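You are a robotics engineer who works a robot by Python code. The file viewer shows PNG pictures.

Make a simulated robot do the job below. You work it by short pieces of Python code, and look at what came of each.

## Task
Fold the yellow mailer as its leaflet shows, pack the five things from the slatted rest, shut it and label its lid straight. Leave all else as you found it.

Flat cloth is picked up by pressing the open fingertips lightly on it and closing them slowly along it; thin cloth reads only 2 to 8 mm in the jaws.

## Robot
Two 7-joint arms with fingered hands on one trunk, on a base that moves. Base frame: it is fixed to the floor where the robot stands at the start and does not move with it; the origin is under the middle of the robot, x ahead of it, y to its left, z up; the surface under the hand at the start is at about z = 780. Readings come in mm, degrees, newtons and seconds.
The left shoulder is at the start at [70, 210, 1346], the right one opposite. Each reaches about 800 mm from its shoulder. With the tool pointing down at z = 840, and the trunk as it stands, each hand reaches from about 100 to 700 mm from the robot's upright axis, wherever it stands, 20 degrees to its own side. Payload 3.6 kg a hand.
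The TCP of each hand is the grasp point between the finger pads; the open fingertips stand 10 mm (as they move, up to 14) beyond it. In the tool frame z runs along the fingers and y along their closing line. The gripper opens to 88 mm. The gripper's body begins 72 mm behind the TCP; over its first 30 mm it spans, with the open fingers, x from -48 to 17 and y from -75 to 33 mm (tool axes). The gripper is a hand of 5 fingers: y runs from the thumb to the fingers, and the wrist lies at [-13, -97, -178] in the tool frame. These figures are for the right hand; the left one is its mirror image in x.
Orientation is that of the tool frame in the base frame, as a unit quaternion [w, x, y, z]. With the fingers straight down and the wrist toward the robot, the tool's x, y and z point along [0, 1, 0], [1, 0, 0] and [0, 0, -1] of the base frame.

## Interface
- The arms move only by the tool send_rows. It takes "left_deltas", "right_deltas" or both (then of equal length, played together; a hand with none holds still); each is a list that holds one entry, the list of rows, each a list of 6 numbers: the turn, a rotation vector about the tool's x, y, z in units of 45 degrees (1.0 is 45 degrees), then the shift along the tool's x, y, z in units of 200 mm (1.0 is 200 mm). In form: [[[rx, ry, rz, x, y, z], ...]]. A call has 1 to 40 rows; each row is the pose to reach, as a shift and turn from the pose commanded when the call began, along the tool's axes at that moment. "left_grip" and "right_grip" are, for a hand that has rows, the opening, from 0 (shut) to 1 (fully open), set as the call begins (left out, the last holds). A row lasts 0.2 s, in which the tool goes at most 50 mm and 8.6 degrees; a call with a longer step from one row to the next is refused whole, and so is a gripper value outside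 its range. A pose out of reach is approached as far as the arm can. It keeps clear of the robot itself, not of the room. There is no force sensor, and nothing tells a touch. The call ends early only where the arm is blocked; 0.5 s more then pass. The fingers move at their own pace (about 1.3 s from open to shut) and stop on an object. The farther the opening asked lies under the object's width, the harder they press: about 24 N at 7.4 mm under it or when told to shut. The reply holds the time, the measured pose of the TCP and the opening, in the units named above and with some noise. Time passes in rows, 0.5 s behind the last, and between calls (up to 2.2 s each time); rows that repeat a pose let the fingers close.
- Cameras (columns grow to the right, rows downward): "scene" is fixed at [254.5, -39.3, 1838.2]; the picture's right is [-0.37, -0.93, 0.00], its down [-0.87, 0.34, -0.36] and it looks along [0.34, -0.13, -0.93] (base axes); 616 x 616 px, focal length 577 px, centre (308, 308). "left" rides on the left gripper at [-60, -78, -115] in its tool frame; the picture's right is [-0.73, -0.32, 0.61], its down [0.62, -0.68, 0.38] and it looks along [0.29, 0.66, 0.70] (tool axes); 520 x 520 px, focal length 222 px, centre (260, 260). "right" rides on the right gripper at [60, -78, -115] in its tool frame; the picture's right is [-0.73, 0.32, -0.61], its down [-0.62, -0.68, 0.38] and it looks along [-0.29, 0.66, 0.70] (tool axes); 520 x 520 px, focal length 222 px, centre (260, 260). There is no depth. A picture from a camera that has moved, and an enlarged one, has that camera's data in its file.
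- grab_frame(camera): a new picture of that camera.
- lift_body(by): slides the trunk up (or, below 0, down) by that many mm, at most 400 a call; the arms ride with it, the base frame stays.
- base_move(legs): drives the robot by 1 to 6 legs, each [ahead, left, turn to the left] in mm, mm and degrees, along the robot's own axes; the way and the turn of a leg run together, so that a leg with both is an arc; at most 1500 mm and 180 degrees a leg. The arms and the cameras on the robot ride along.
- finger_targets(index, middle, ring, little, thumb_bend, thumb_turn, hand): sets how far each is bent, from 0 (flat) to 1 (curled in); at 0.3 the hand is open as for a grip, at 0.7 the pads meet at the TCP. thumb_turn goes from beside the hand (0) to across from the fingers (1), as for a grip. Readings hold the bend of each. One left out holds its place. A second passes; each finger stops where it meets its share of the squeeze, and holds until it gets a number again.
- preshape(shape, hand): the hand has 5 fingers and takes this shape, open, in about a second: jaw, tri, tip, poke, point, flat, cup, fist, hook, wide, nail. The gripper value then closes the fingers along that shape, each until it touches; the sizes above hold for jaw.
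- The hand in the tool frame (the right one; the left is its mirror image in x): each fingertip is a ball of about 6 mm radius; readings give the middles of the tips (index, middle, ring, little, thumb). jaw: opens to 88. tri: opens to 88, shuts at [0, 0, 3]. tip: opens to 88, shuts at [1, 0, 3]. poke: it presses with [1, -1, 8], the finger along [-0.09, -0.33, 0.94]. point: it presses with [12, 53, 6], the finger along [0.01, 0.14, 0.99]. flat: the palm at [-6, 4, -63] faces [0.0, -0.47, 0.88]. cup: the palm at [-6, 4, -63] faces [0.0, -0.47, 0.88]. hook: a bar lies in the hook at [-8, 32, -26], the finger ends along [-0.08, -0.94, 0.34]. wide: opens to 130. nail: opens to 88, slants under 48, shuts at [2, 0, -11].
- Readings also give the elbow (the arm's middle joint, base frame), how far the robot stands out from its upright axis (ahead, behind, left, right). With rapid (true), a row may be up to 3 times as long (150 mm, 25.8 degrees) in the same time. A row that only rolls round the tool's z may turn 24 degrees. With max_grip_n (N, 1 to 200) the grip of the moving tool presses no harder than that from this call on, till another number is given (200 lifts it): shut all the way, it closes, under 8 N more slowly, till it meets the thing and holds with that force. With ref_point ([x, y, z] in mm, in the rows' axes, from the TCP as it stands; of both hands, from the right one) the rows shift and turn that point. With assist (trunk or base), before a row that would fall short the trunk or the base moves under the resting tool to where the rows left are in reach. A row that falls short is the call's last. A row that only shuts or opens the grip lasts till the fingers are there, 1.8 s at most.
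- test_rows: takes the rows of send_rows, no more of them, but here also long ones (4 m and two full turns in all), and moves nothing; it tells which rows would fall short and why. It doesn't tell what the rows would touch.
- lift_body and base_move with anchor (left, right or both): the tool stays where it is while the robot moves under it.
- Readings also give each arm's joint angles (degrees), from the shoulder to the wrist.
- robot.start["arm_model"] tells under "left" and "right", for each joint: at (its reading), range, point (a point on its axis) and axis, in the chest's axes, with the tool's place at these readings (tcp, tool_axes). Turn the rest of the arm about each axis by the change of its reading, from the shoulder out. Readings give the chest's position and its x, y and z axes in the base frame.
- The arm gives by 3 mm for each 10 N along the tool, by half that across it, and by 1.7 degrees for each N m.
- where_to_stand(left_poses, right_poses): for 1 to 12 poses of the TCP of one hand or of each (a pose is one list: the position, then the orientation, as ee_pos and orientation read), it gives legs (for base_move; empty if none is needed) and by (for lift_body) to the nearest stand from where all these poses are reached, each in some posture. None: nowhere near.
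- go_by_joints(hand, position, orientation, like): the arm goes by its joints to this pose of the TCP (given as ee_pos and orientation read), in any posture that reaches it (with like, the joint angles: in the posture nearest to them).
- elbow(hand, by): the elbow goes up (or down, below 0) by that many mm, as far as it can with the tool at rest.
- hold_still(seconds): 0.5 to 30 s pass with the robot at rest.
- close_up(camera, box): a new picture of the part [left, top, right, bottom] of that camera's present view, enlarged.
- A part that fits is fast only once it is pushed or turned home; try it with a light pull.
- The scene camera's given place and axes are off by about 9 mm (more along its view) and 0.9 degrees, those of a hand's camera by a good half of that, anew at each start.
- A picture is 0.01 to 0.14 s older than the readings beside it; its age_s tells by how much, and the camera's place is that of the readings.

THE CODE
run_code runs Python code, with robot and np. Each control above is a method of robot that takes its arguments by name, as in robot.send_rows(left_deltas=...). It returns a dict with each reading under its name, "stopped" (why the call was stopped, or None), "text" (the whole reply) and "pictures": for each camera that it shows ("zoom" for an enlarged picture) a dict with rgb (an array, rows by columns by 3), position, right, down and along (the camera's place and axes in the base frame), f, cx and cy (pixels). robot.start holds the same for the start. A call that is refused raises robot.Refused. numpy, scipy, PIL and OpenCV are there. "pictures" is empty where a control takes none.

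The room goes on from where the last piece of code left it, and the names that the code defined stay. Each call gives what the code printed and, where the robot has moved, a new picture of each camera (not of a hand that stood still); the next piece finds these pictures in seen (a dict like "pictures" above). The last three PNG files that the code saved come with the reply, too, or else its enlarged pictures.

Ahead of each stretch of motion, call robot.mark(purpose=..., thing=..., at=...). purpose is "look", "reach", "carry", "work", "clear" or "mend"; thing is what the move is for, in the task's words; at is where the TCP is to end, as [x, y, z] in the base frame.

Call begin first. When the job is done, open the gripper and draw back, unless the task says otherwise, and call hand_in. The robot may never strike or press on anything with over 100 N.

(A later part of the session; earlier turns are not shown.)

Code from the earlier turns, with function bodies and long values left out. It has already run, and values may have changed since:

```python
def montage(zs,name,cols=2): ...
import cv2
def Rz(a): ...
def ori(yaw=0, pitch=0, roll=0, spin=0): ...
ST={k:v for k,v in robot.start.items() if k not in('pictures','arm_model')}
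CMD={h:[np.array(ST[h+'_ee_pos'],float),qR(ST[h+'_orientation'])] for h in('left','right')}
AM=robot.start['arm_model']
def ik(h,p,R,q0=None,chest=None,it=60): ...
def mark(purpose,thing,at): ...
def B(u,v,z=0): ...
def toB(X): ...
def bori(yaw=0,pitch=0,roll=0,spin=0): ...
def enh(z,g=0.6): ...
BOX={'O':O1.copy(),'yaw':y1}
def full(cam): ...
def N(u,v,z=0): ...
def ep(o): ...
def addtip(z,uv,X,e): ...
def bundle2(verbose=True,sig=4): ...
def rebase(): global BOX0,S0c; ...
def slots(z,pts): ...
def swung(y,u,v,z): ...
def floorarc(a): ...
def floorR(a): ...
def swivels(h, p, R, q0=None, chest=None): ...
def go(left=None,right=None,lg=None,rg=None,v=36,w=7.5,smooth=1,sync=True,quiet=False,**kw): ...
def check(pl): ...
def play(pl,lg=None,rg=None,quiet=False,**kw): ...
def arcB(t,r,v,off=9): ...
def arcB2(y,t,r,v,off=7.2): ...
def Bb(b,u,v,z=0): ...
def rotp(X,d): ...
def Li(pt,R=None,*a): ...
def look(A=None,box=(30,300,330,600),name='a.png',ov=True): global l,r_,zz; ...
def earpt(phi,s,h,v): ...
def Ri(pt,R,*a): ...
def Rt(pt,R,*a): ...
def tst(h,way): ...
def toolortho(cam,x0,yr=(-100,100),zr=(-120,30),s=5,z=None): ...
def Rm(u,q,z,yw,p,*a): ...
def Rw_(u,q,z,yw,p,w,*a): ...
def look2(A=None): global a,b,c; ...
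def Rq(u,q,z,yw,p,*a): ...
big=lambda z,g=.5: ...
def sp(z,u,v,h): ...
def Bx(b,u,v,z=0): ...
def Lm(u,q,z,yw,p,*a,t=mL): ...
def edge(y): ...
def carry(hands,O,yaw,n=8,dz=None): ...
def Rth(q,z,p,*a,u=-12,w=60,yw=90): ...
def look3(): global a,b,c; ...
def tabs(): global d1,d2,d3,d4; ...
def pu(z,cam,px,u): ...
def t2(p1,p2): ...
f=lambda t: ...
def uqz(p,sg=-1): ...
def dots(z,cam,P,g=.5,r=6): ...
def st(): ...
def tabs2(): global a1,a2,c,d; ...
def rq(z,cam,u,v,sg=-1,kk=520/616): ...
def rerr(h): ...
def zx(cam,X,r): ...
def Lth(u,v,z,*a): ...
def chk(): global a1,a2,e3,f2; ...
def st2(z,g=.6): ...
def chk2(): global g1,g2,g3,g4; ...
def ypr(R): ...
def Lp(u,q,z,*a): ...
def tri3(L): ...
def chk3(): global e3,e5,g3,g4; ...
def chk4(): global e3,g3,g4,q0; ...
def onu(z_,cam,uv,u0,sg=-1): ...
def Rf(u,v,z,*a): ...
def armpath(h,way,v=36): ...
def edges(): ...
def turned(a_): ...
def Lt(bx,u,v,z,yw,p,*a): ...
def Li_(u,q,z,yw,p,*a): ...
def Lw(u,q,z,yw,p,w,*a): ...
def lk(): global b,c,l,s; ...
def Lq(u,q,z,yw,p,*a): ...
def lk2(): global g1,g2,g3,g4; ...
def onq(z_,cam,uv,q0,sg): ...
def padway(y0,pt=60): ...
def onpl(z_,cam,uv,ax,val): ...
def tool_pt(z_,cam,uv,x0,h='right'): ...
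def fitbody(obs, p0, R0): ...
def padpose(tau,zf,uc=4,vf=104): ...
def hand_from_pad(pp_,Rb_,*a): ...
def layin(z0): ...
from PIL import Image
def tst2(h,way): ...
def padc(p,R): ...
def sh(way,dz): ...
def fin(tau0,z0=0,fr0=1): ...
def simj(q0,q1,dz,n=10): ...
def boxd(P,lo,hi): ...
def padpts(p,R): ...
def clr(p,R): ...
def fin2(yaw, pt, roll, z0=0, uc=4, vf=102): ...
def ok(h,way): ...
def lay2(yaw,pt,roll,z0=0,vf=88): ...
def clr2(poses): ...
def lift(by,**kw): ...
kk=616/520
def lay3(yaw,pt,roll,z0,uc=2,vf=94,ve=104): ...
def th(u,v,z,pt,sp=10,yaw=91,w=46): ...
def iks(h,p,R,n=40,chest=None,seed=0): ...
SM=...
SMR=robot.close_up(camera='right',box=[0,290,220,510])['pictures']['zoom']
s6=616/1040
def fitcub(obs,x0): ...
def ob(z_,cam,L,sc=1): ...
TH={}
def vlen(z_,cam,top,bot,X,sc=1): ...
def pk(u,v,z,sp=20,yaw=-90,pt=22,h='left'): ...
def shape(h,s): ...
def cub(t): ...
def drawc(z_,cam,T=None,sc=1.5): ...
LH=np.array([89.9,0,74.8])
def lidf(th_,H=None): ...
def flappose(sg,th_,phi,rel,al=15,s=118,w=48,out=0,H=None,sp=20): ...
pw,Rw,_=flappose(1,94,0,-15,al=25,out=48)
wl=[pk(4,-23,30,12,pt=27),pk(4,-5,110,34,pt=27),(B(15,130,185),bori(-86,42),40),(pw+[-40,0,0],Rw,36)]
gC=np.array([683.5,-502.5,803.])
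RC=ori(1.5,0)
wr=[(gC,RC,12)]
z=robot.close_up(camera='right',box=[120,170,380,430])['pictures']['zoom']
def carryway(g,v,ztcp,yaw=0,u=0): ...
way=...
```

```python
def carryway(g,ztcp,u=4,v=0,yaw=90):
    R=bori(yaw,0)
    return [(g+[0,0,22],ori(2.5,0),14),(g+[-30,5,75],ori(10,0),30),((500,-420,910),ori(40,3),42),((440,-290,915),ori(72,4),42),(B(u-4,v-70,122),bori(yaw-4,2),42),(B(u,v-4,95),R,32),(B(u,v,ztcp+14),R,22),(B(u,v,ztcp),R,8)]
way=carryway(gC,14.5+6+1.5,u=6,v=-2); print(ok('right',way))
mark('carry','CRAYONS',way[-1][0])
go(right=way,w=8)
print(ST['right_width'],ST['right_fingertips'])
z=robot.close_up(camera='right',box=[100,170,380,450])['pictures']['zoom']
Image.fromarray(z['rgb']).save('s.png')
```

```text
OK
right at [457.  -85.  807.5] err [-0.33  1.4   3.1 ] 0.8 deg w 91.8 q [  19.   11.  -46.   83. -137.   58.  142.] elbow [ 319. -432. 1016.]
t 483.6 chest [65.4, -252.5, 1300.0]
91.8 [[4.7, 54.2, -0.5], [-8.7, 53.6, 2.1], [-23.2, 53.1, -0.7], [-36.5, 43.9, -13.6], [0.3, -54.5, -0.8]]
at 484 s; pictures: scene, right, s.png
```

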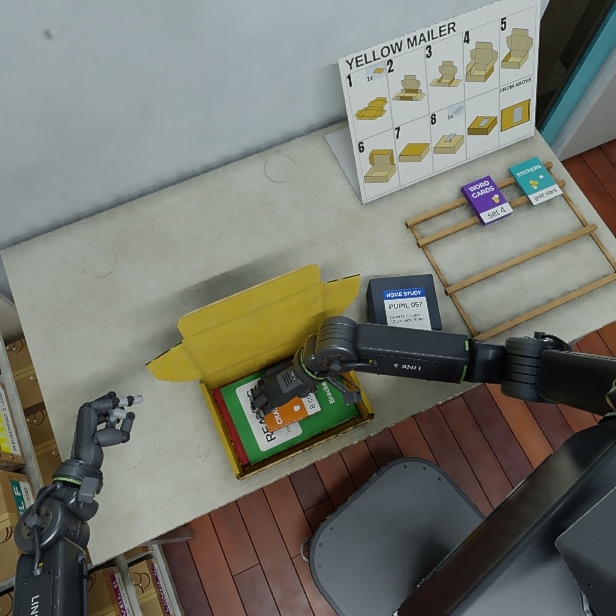

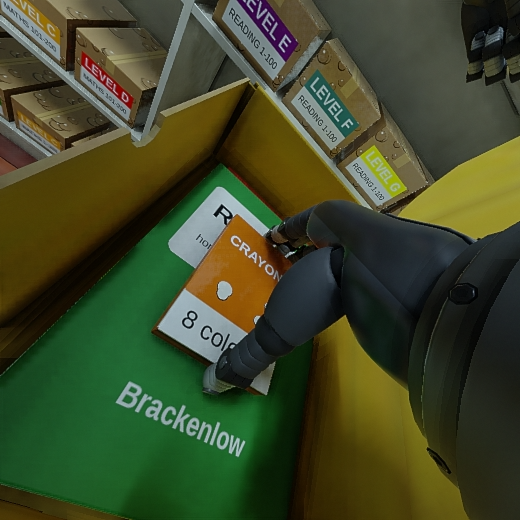

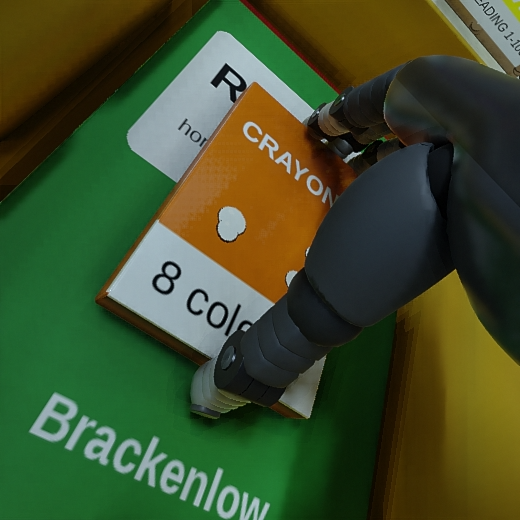

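```python
def fetchway(g,yaw,ztcp,u=6,v=-2):
    R=bori(90,0)
    return [(B(u,v,ztcp+1),R,1),(B(u,v,ztcp+14),R,14),(B(u,v-4,100),R,36),(B(u-4,v-70,124),bori(86,2),42),((445,-290,915),ori(72,4),44),((520,-440,910),ori(40,3),44),(g+[-30,15,70],ori(yaw+8,0),42),(g+[0,0,25],ori(yaw,0),24),(g,ori(yaw,0),12)]
gW=np.array([688.,-620.,807.5]); way=fetchway(gW,2.5,22)
print(ok('right',way+carryway(gW,36,u=6,v=-2)))
mark('clear','CRAYONS',way[2][0])
go(right=way[:3],rg=114/130,max_grip_n=12)
mark('reach','WORD CARDS',gW)
go(right=way[3:],w=8)
print(ST['right_width'],ST['right_fingertips'])
z=robot.close_up(camera='right',box=[100,170,380,450])['pictures']['zoom']
Image.fromarray(drawc(z,'right',sc=1.3)).save('s.png')
```

```text
OK
right at [458.1 -89.1 881.2] err [ 0.64  1.3  -1.2 ] 0.1 deg w 114.4 q [  20.   13.  -44.   97. -138.   70.  150.] elbow [ 331. -445. 1024.]
t 486.7 chest [67.8, -251.4, 1299.1]
right at [ 689.  -619.3  807.9] err [1.  0.7 0.4] 0.1 deg w 114.4 q [  10.   30.   19.   61. -143.   47.  161.] elbow [ 312. -568. 1050.]
t 491.7 chest [68.0, -253.6, 1299.9]
114.4 [[4.3, 61.6, -6.2], [-8.5, 63.2, -5.0], [-22.8, 64.4, -7.3], [-37.0, 57.7, -24.5], [-0.5, -63.4, -6.4]]
at 492 s; pictures: scene, right, s.png
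```

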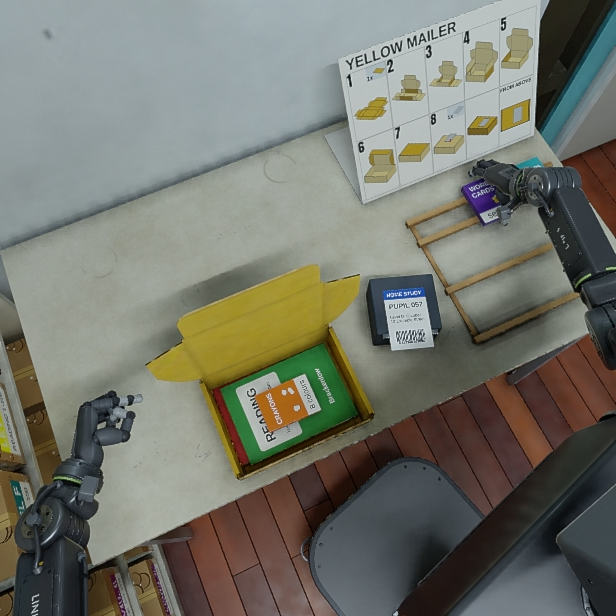

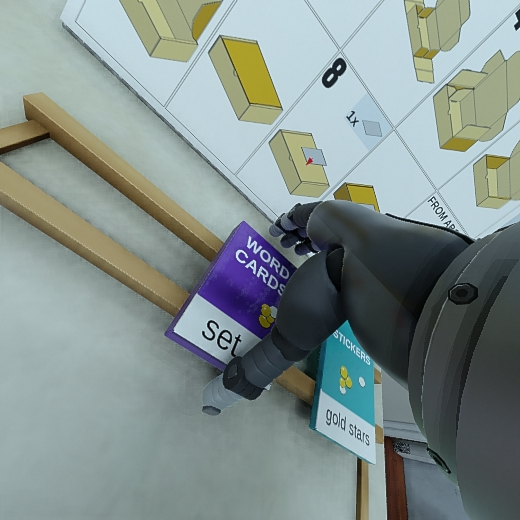

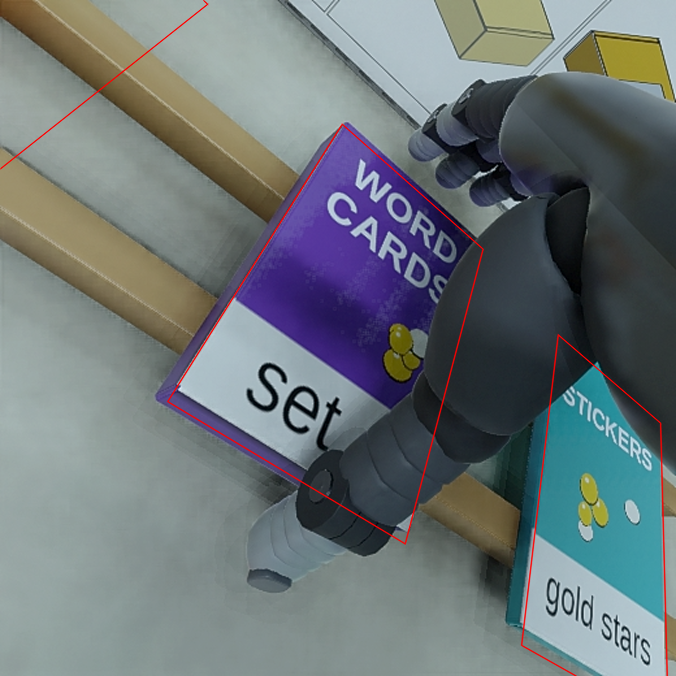

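```python
go(right=[(gW,ori(2.5,0))],rg=82/130,max_grip_n=12)
print(ST['right_width'],ST['right_fingertips'])
assert ST['right_width']>85
way=carryway(gW,34.5,u=6,v=-2); way[2]=((520,-450,910),ori(40,3),42)
mark('carry','WORD CARDS',way[-1][0])
go(right=way,w=8)
print(ST['right_width'],ST['right_fingertips'])
z=robot.close_up(camera='right',box=[100,170,380,450])['pictures']['zoom']
Image.fromarray(z['rgb']).save('s.png')
```

```text
right at [ 688.9 -619.1  808.5] err [0.9 0.9 1. ] 0.3 deg w 91.6 q [  10.   30.   19.   62. -144.   48.  161.] elbow [ 313. -569. 1048.]
t 493.0 chest [66.4, -253.7, 1299.3]
91.6 [[5.1, 53.6, -0.5], [-10.3, 51.9, 1.7], [-23.5, 51.1, -0.7], [-36.7, 44.6, -15.2], [0.4, -51.7, 1.0]]
right at [456.3 -85.5 823.8] err [-1.03  0.9   6.9 ] 0.1 deg w 90.8 q [  19.   12.  -46.   86. -138.   60.  145.] elbow [ 320. -437. 1019.]
t 498.2 chest [64.5, -251.0, 1299.8]
90.8 [[5.0, 51.7, 0.9], [-9.5, 49.8, 1.8], [-23.4, 51.4, 0.6], [-36.7, 44.6, -15.2], [0.6, -52.5, 0.2]]
at 498 s; pictures: scene, right, s.png
```

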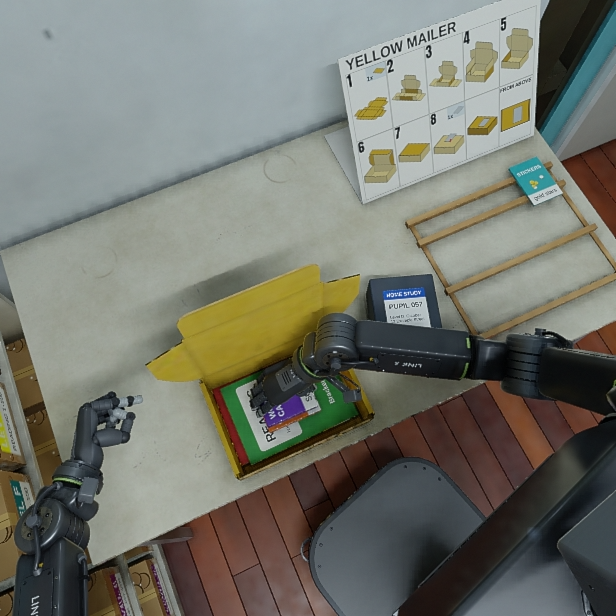

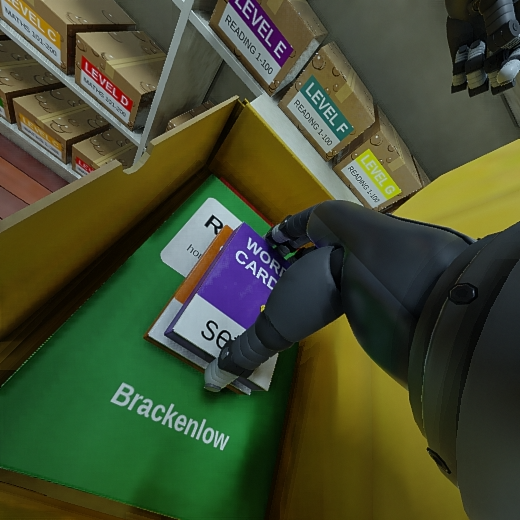

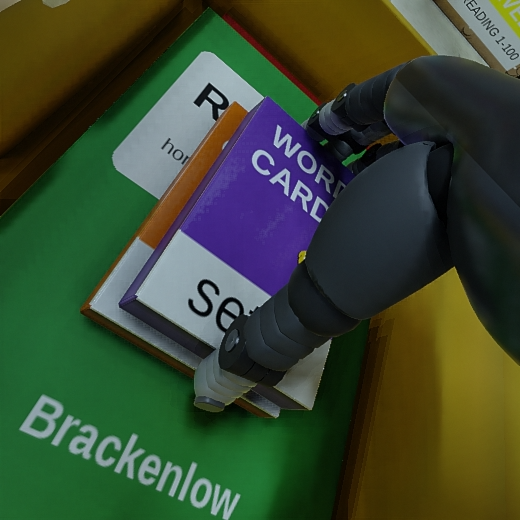

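```python
ZA=z
ZS=robot.close_up(camera='scene',box=[235,360,365,490])['pictures']['zoom']
ZL=robot.close_up(camera='left',box=[280,370,430,520])['pictures']['zoom']
montage([enh(ZS,.8),cv2.resize(enh(ZA,.8),(616,616)),cv2.resize(enh(ZL,.8),(616,616))],'s.png')
```

```text
at 498 s; pictures: s.png
```

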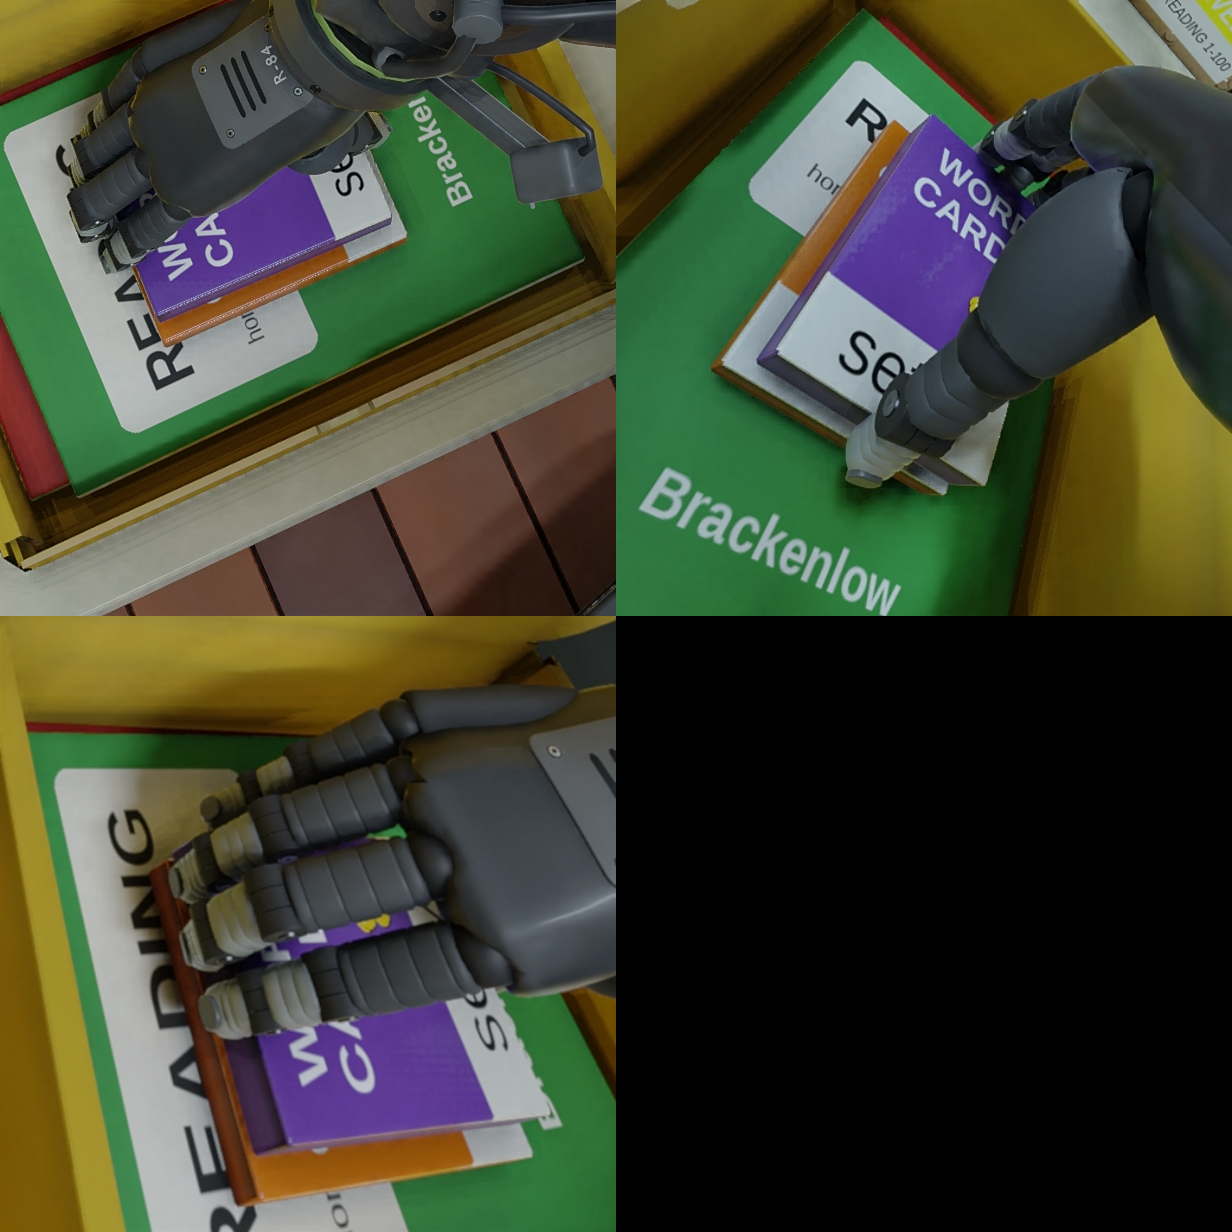

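```python
def T3(*o):
    r=tri3(list(o)); r=r[0] if isinstance(r,tuple) else r; return toB(r).round(1)
print(T3((ZS,'scene',166,343),(ZA,'right',291,131),(ZL,'left',258,582)))
print(T3((ZS,'scene',407,236),(ZA,'right',108,362),(ZL,'left',533,541)))
print(T3((ZS,'scene',160,315),(ZA,'right',317,114),(ZL,'left',289,527)))
print(T3((ZS,'scene',391,215),(ZA,'right',162,352),(ZL,'left',551,501)))
print(T3((ZS,'scene',76,494),(ZA,'right',247,8)))
print(T3((ZS,'scene',316,343),(ZA,'right',132,197)))
Image.new('RGB',(8,8)).save('s.png')
```

```text
[-30.5  48.1  28.2]
[-33.4 -49.2  29.3]
[-25.1  46.5  44.5]
[-27.  -45.7  44.8]
[-69.3  98.4  17.5]
[-54.7  -3.9  17.2]
at 498 s; pictures: s.png
```

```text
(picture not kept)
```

```python
gS=np.array([692.,-738.,802.]); way=fetchway(gS,2.8,40); way[0]=(way[0][0],way[0][1],4); way[5]=((520,-480,910),ori(40,3),44)
cw=carryway(gS,51.5,u=6,v=-2); cw[2]=((520,-490,910),ori(40,3),42)
o=ok('right',way+cw); print(o)
if o=='OK':
    mark('clear','WORD CARDS',way[2][0])
    go(right=way[:3],rg=116/130,max_grip_n=12)
    mark('reach','STICKERS',gS)
    go(right=way[3:],w=8)
    print(ST['right_width'],ST['right_fingertips'])
z=robot.close_up(camera='right',box=[100,170,380,450])['pictures']['zoom']
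Image.fromarray(drawc(z,'right',T={'s':TH['STICKERS']},sc=1.3)).save('s.png')
```

```text
OK
right at [458.1 -90.5 882.9] err [ 0.64 -0.1   0.5 ] 0.1 deg w 116.5 q [  21.   14.  -44.   98. -138.   70.  151.] elbow [ 334. -444. 1027.]
t 500.3 chest [67.1, -251.3, 1299.6]
right hand would fall short: row 22 (row 22: the arm is stretched; short by 7.0 mm and 0.0 degrees; the last pose is in reach with the trunk moved by -150.0 mm; with assist the robot looks for a place from which the rows are in reach)
right fingertips at the last pose, as now bent (base frame): [[755.0, -730.0, 809.0], [757.0, -744.0, 808.0], [757.0, -759.0, 810.0], [753.0, -771.0, 827.0], [627.0, -741.0, 809.0]]
Traceback (most recent call last):
  File "code273", line 8, in <module>
    go(right=way[3:],w=8)
    ~~^^^^^^^^^^^^^^^^^^^
  File "code68", line 4, in go
    pl=plan(left,right,v,w,smooth,sync); check(pl); return play(pl,lg,rg,quiet,**kw)
                                         ~~~~~^^^^
  File "code68", line 8, in check
    if 'every row is in reach' not in r['text']: print(r['text'][:700]); raise RuntimeError('not sent: out of reach')
                                                                         ^^^^^^^^^^^^^^^^^^^^^^^^^^^^^^^^^^^^^^^^^^^^
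RuntimeError: not sent: out of reach
at 500 s; pictures: scene, right
```

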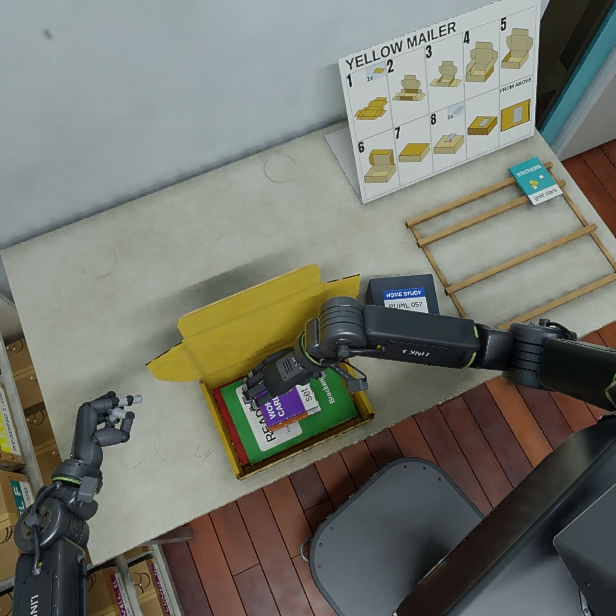

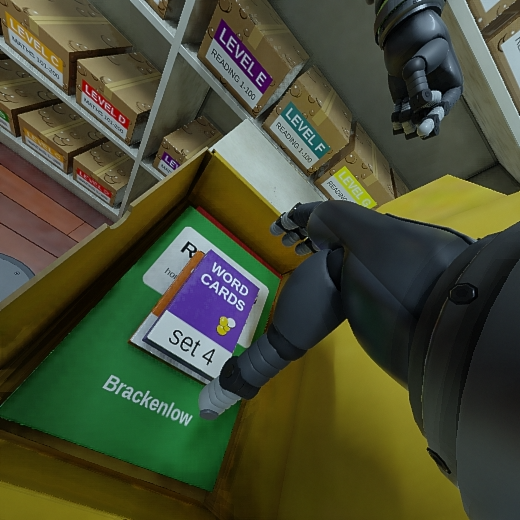

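```python
def chest(x,y,hd,z): return (Rz(hd),np.array([x,y,z],float))
def track(h,poses,ch,seeds=10):
    best=None
    for m_,q,el in iks(h,poses[0][0],poses[0][1],n=seeds,chest=ch)[:5]:
        rg_=np.array(AM[h]['range']); mm=999; err=0; els=[]; qs=[]
        for p,R,*_ in poses:
            q,e,a_,pts=ik(h,p,R,q,chest=ch,it=20); err=max(err,e,a_*3); mm=min(mm,np.minimum(q-rg_[:,0],rg_[:,1]-q).min()); els.append(pts[3]); qs.append(q)
        sc=mm-err*2
        if best is None or sc>best[0]: best=(sc,mm,err,np.array(els),np.array(qs))
    return best
def flapseq(sg,al=20):
    S=[flappose(sg,94,0,-15,al=al,out=36),flappose(sg,94,0,-15,al=al)]
    for f_ in np.linspace(0,1,7)[1:]: S.append(flappose(sg,94-4*f_,96*f_,-15+40*f_,al=al))
    for f_ in np.linspace(0,1,4)[1:]: S.append(flappose(sg,90-32*f_,96-2*f_,25,al=al+10*f_))
    S.append(flappose(sg,58,92,25,al=al+10,out=35)); return S
for c_ in[(66,-253,18.4,1255),(66,-253,18.4,1300),(66,-253,2,1255),(20,-200,10,1255),(20,-150,8,1255),(20,-110,2,1255),(20,-110,2,1320)]:
    o=[]
    for h,sg in(('left',1),('right',-1)):
        b=track(h,flapseq(sg),chest(*c_)); o.append(None if b is None else (round(b[1]),round(b[2],1),round(b[3][:,1].max() if sg>0 else b[3][:,1].min())))
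    print(c_,o)
print({k:v for k,v in ST.items() if 'stand' in k or 'base' in k or 'axis' in k})
Image.new('RGB',(8,8)).save('s.png')
```

```text
(66, -253, 18.4, 1255) [(4, np.float64(0.0), 263), (10, np.float64(0.0), -683)]
(66, -253, 18.4, 1300) [(11, np.float64(0.0), 247), (12, np.float64(0.0), -671)]
(66, -253, 2, 1255) [(9, np.float64(0.0), 259), (8, np.float64(0.0), -676)]
(20, -200, 10, 1255) [(2, np.float64(0.0), 305), (6, np.float64(0.0), -645)]
(20, -150, 8, 1255) [(3, np.float64(0.0), 345), (5, np.float64(0.0), -614)]
(20, -110, 2, 1255) [(5, np.float64(0.0), 377), (5, np.float64(0.0), -580)]
(20, -110, 2, 1320) [(13, np.float64(0.0), 350), (13, np.float64(0.0), -552)]
{'stands out': [573.0, 267.0, 539.0, 332.0]}
at 500 s; pictures: s.png
```

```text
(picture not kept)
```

```python
way=[(B(2,-72,124),bori(86,2),42),((445,-290,915),ori(72,4),44),((520,-480,910),ori(40,3),44),(gS+[-40,25,75],ori(11,0),42),(gS+[0,0,40],ori(2.8,0),26)]
go(right=way,w=8)
z=robot.close_up(camera='right',box=[100,170,380,450])['pictures']['zoom']; ZA=z
Image.fromarray(drawc(z,'right',T={'s':TH['STICKERS']},sc=1.5)).save('s.png')
```

```text
right at [ 692.9 -738.   842.2] err [0.9 0.  0.2] 0.2 deg w 116.5 q [  17.   47.   12.   39. -117.   45.  141.] elbow [ 349. -624. 1110.]
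t 505.8 chest [67.0, -253.4, 1300.0]
at 506 s; pictures: scene, right, s.png
```

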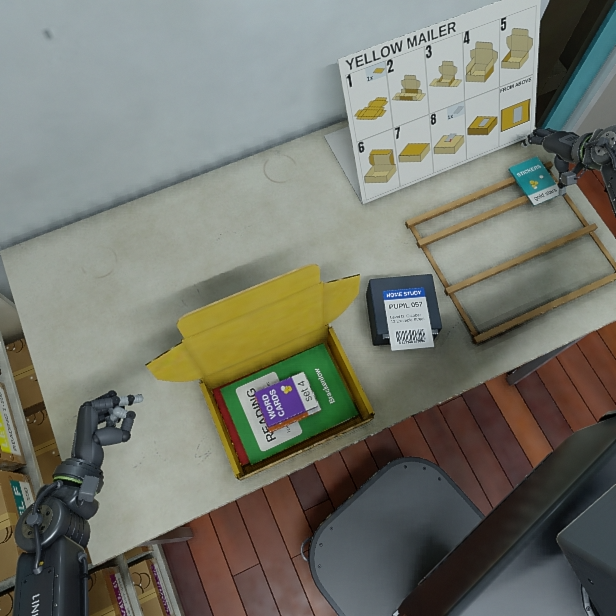

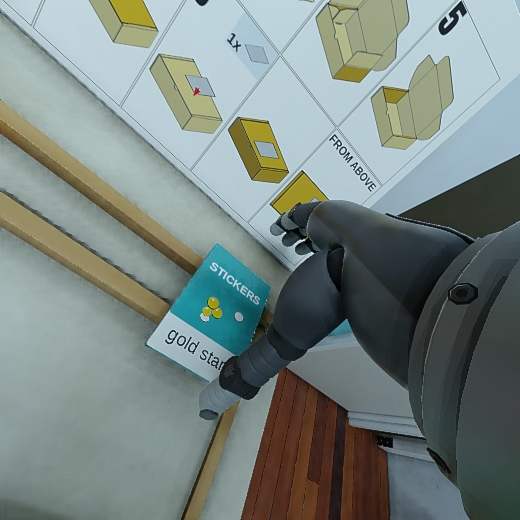

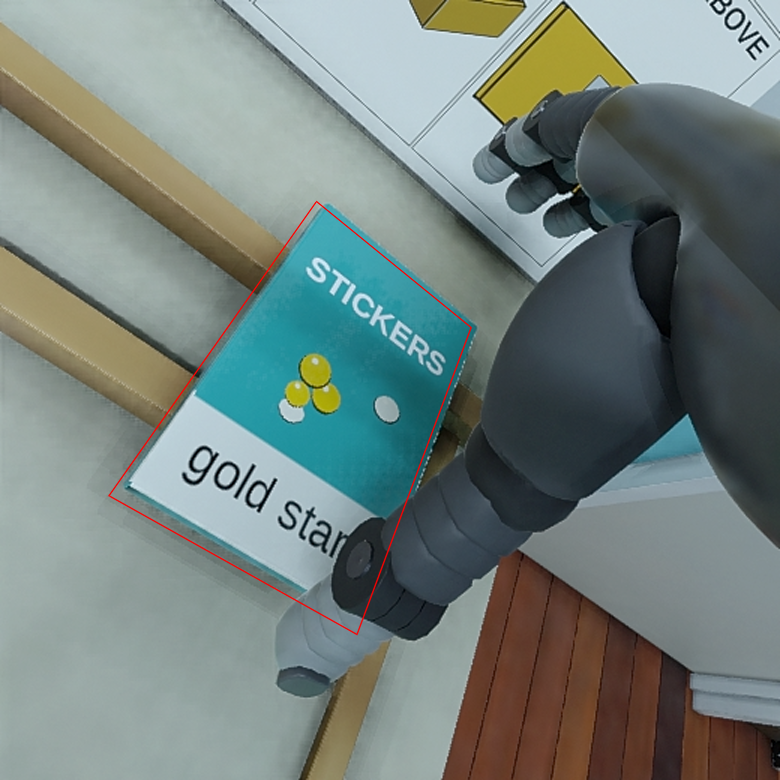

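```python
s7=616/780
for a,b in[((118,232),(329,204)),((275,462),(131,486)),((289,163),(476,327))]:
    r=tri3([(SM[2],'scene',*a),(ZA,'right',b[0]*s7,b[1]*s7)]); print(r)
print(tri3([(SMR,'right',802*s6,659*s6),(ZA,'right',131*s7,486*s7)]))
Image.new('RGB',(8,8)).save('s.png')
```

```text
(array([ 740.83, -702.67,  801.14]), [1.5, 1.5])
(array([ 643.65, -708.32,  795.77]), [1.0, 1.0])
(array([ 739.91, -767.7 ,  805.9 ]), [1.2, 1.2])
(array([ 642.99, -706.84,  803.76]), [0.1, 0.1])
at 506 s; pictures: s.png
```

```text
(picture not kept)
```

```python
lift(-41)
gS=CMD['right'][0].copy()
go(right=[(gS,ori(2.8,0))],rg=85/130,max_grip_n=12)
print(ST['right_width'],ST['right_fingertips'])
assert ST['right_width']>88
mark('carry','STICKERS',B(6,-2,51))
lift(41)
print(ST['right_width'],ST['right_fingertips'])
z=robot.close_up(camera='right',box=[100,170,380,450])['pictures']['zoom']; ZA=z
Image.fromarray(z['rgb']).save('s.png')
```

```text
None [65.7, -253.5, 1258.7]
sync left 14 shift [-0.26  0.07 -0.53] 0.03 deg rms 0.45
sync right 14 shift [ 0.54 -0.78  1.24] 0.04 deg rms 0.40
right at [ 691.7 -737.9  804.7] err [-0.84  0.88  2.46] 0.2 deg w 89.3 q [  17.   47.   12.   39. -117.   45.  141.] elbow [ 351. -626. 1073.]
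t 508.2 chest [66.2, -253.8, 1258.2]
89.3 [[5.0, 53.9, 0.6], [-8.8, 53.0, 1.4], [-23.1, 52.8, -1.3], [-36.4, 44.8, -14.0], [0.6, -54.3, 0.8]]
None [67.1, -254.7, 1300.7]
sync left 14 shift [-0.01  0.06  0.05] 0.02 deg rms 0.45
sync right 14 shift [-0.26 -0.13  0.44] 0.06 deg rms 0.43
81.2 [[5.8, 48.3, 2.6], [-8.5, 48.4, 3.1], [-22.5, 49.3, -0.4], [-36.2, 47.5, -15.2], [0.0, -48.4, 2.2]]
at 509 s; pictures: scene, right, s.png
```

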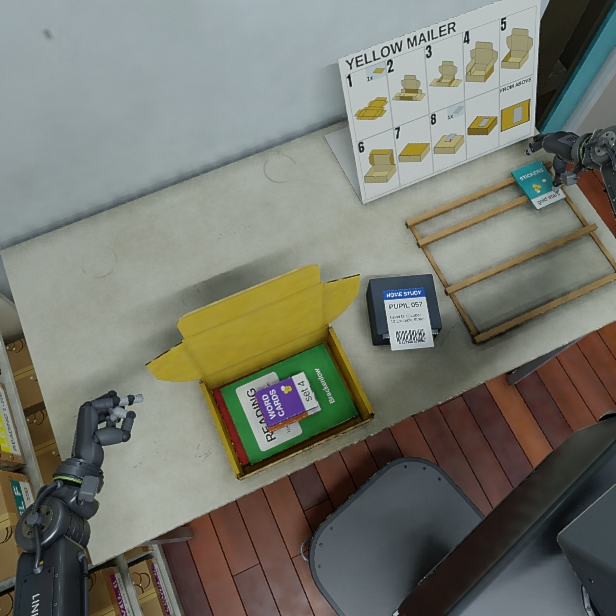

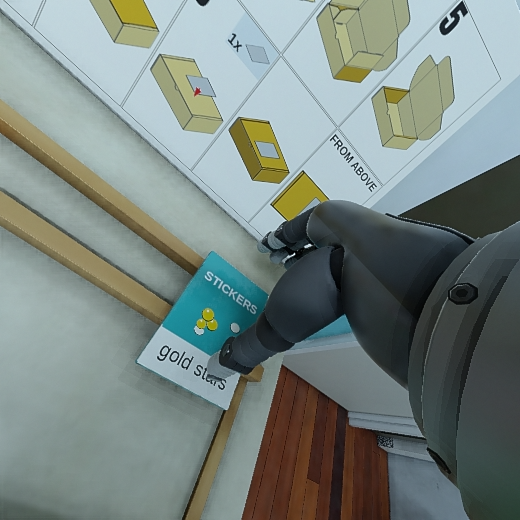

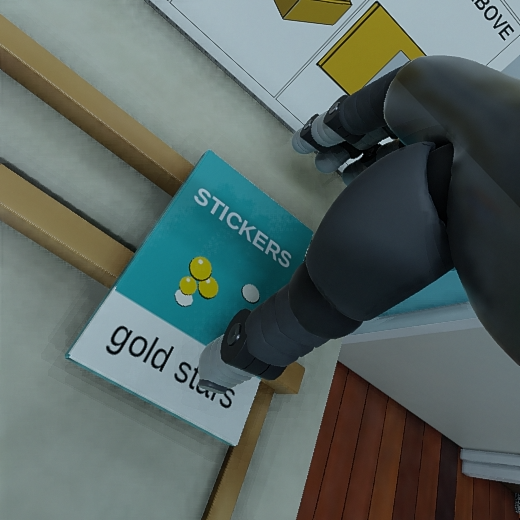

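```python
ZS=robot.close_up(camera='scene',box=[490,135,590,235])['pictures']['zoom']
P=[onpl(ZA,'right',(u*kk,v*kk),2,803.5) for u,v in[(207,151),(69,353),(237,445)]]
print(np.round(P,1)); c_=(P[0]+P[2])/2; d_=P[0]-P[1]; print(c_,np.degrees(np.arctan2(d_[1],d_[0])),np.linalg.norm(d_),np.linalg.norm(P[1]-P[2]))
Image.fromarray(ZS['rgb']).save('s.png')
```

```text
[[ 728.6 -702.5  803.5]
 [ 633.4 -707.4  803.5]
 [ 636.4 -776.1  803.5]]
[ 682.53 -739.27  803.5 ] 2.933131766423002 95.32533163308513 68.74278531214296
at 509 s; pictures: s.png
```

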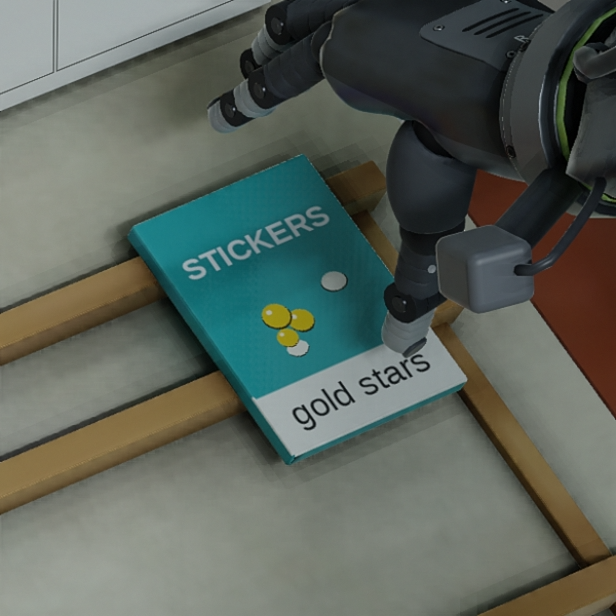

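```python
mark('mend','STICKERS',[682.5,-738,796.5])
go(right=[((682,-738,837),ori(2.9,0),4)],rg=113/130,max_grip_n=12)
lift(-41)
gS=CMD['right'][0].copy(); print(gS)
go(right=[(gS,ori(2.9,0))],rg=85/130,max_grip_n=12)
print(ST['right_width'],ST['right_fingertips'])
z=robot.close_up(camera='right',box=[100,170,380,450])['pictures']['zoom']; ZA=z
ZS=robot.close_up(camera='scene',box=[490,135,590,235])['pictures']['zoom']
Image.fromarray(np.hstack([cv2.resize(z['rgb'],(616,616)),ZS['rgb']])).save('s.png')
```

```text
right at [ 682.6 -738.4  838.3] err [ 0.6 -0.4  1.3] 0.2 deg w 112.0 q [  13.   47.   13.   42. -116.   44.  142.] elbow [ 337. -626. 1109.]
t 510.8 chest [66.7, -254.9, 1300.8]
None [66.7, -255.4, 1258.1]
sync left 14 shift [ 0.01 -0.02  0.  ] 0.01 deg rms 0.45
sync right 14 shift [-0.37  0.04  0.48] 0.05 deg rms 0.41
[ 681.63 -737.96  796.48]
right at [ 681.  -738.   799.5] err [-0.63 -0.04  3.02] 0.4 deg w 92.7 q [  13.   47.   14.   43. -116.   44.  142.] elbow [ 337. -628. 1066.]
t 513.2 chest [65.7, -252.8, 1259.3]
92.7 [[5.3, 53.7, 0.5], [-9.4, 50.9, 3.6], [-23.3, 50.0, -0.7], [-36.4, 42.3, -12.5], [0.0, -57.4, -1.4]]
at 513 s; pictures: scene, right, left, s.png
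```

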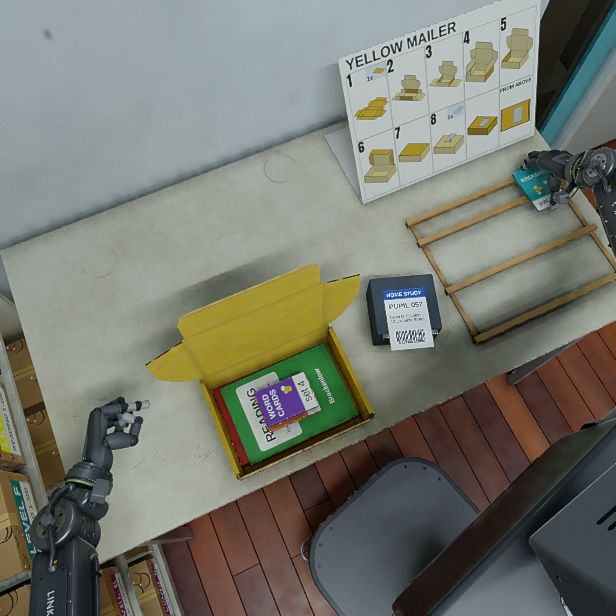

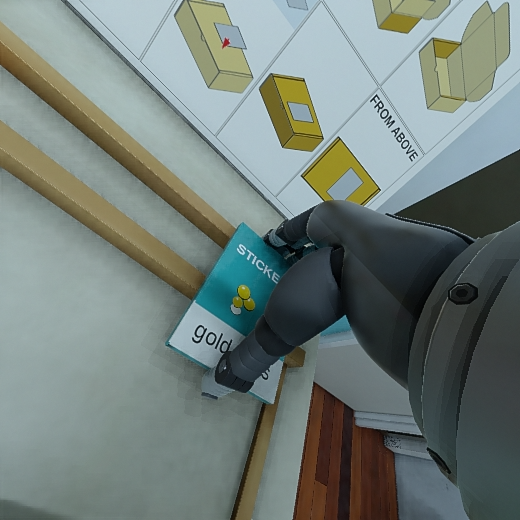

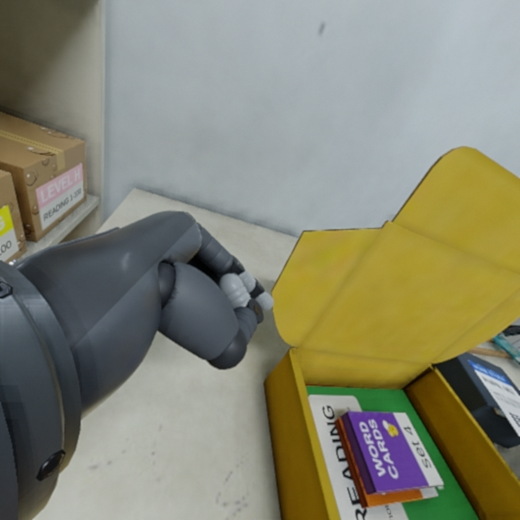

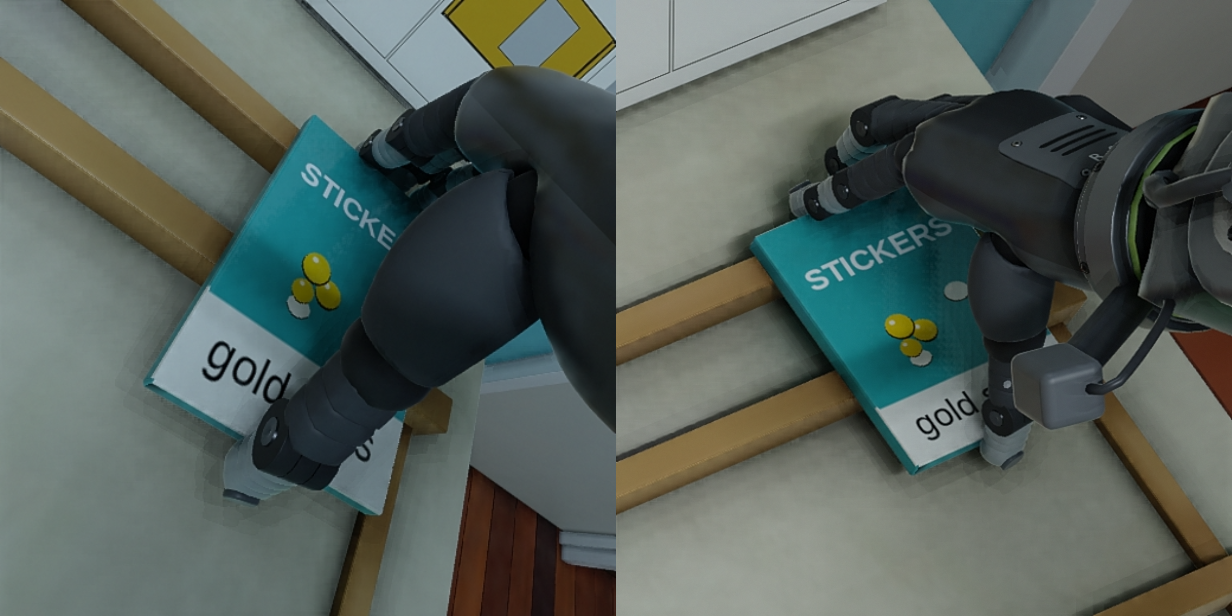

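```python
mark('carry','STICKERS',B(6,-2,51))
go(right=[(gS+[0,0,16],ori(2.9,0),6)])
print(ST['right_width'],ST['right_fingertips'])
z=robot.close_up(camera='right',box=[100,170,380,450])['pictures']['zoom']; ZA=z
ZS=robot.close_up(camera='scene',box=[490,135,590,235])['pictures']['zoom']
Image.fromarray(np.hstack([cv2.resize(z['rgb'],(616,616)),ZS['rgb']])).save('s.png')
```

```text
right at [ 682.4 -737.7  812.9] err [0.77 0.26 0.42] 0.1 deg w 91.5 q [  10.   48.   14.   47. -117.   46.  146.] elbow [ 328. -635. 1068.]
t 514.5 chest [67.8, -254.9, 1258.6]
91.5 [[5.3, 51.7, 2.2], [-9.4, 50.9, 3.6], [-22.7, 52.3, 0.2], [-36.4, 42.3, -12.5], [0.0, -57.4, -1.4]]
at 514 s; pictures: scene, right, s.png
```

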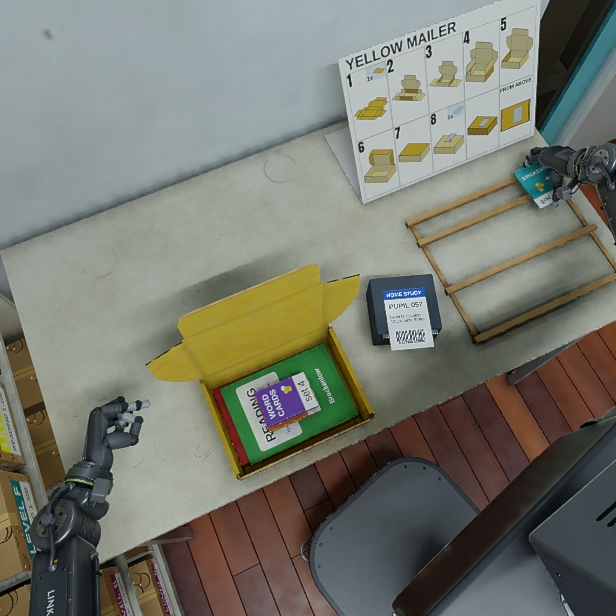

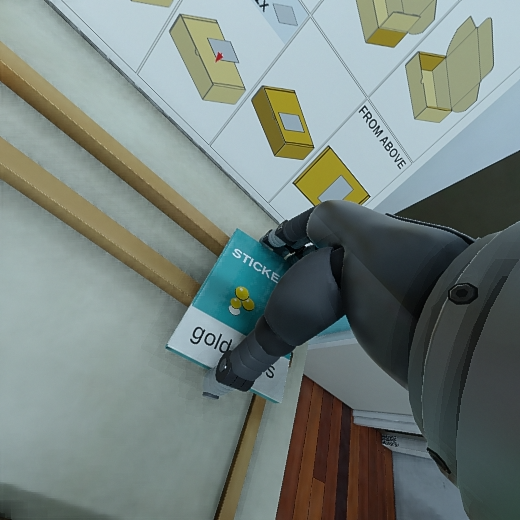

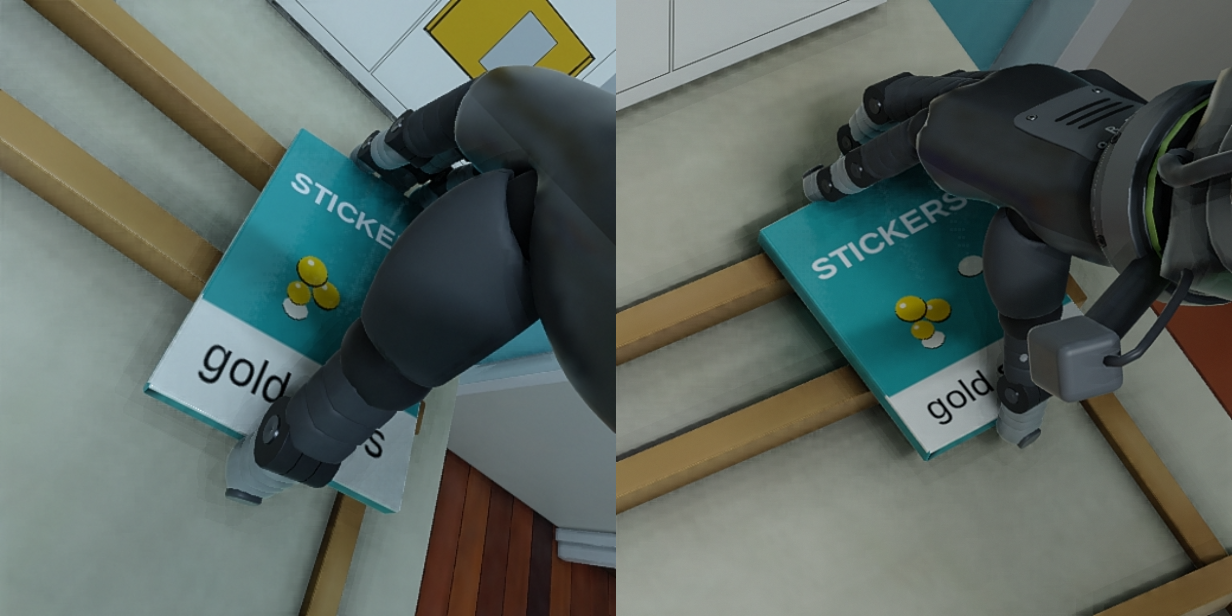

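```python
R90=bori(90,0)
way=[(gS+[-6,4,40],ori(5,0),16),(gS+[-50,50,85],ori(14,0),26),((530,-490,900),ori(42,3),32),((450,-300,900),ori(74,4),32),(B(2,-72,112),bori(87,2),32),(B(6,-3,92),R90,26),(B(6,0,64),R90,16),(B(6,0,52),R90,7)]
o=ok('right',way); print(o)
if o=='OK':
    go(right=way,w=6.5)
    print(ST['right_width'],ST['right_fingertips'])
z=robot.close_up(camera='right',box=[100,170,380,450])['pictures']['zoom']; ZA=z
Image.fromarray(z['rgb']).save('s.png')
```

```text
OK
right at [457.8 -83.9 836.1] err [0.54 0.51 1.7 ] 0.2 deg w 79.0 q [  22.   14.  -46.   95. -138.   68.  152.] elbow [ 339. -440.  988.]
t 522.0 chest [65.7, -251.1, 1258.2]
79.0 [[5.0, 46.1, 3.0], [-9.3, 46.9, 2.2], [-22.8, 44.3, -0.5], [-34.3, 40.4, -12.6], [0.0, -43.0, 2.4]]
at 522 s; pictures: scene, right, s.png
```

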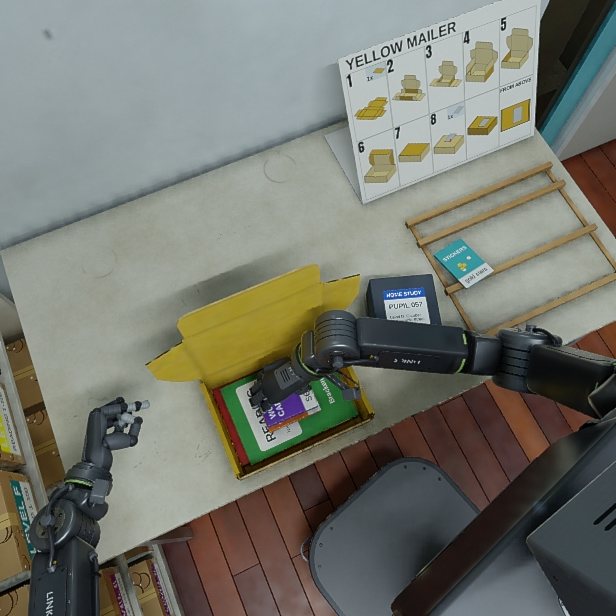

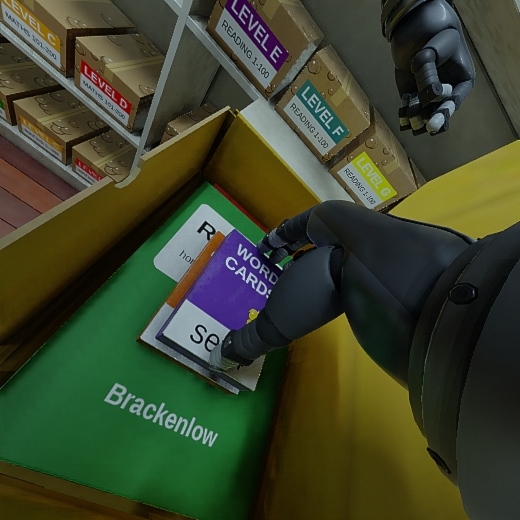

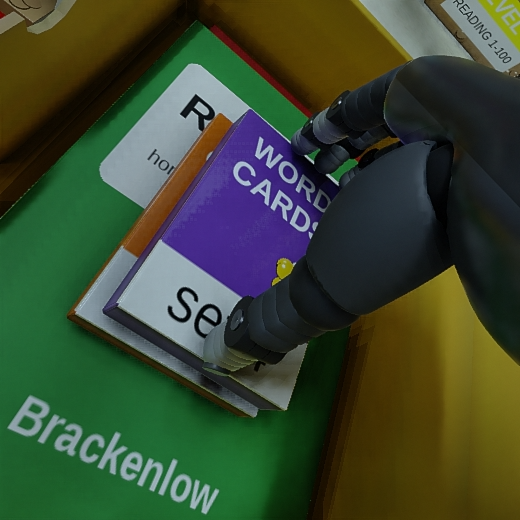

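```python
ZS=robot.close_up(camera='scene',box=[415,215,515,315])['pictures']['zoom']
ZL=robot.close_up(camera='left',box=[440,290,520,370])['pictures']['zoom']
Image.fromarray(np.hstack([cv2.resize(enh(ZS,.8),(924,924),interpolation=cv2.INTER_CUBIC),cv2.resize(ZL['rgb'],(924,924))[:,:600]])).save('s.png')
```

```text
at 522 s; pictures: s.png
```

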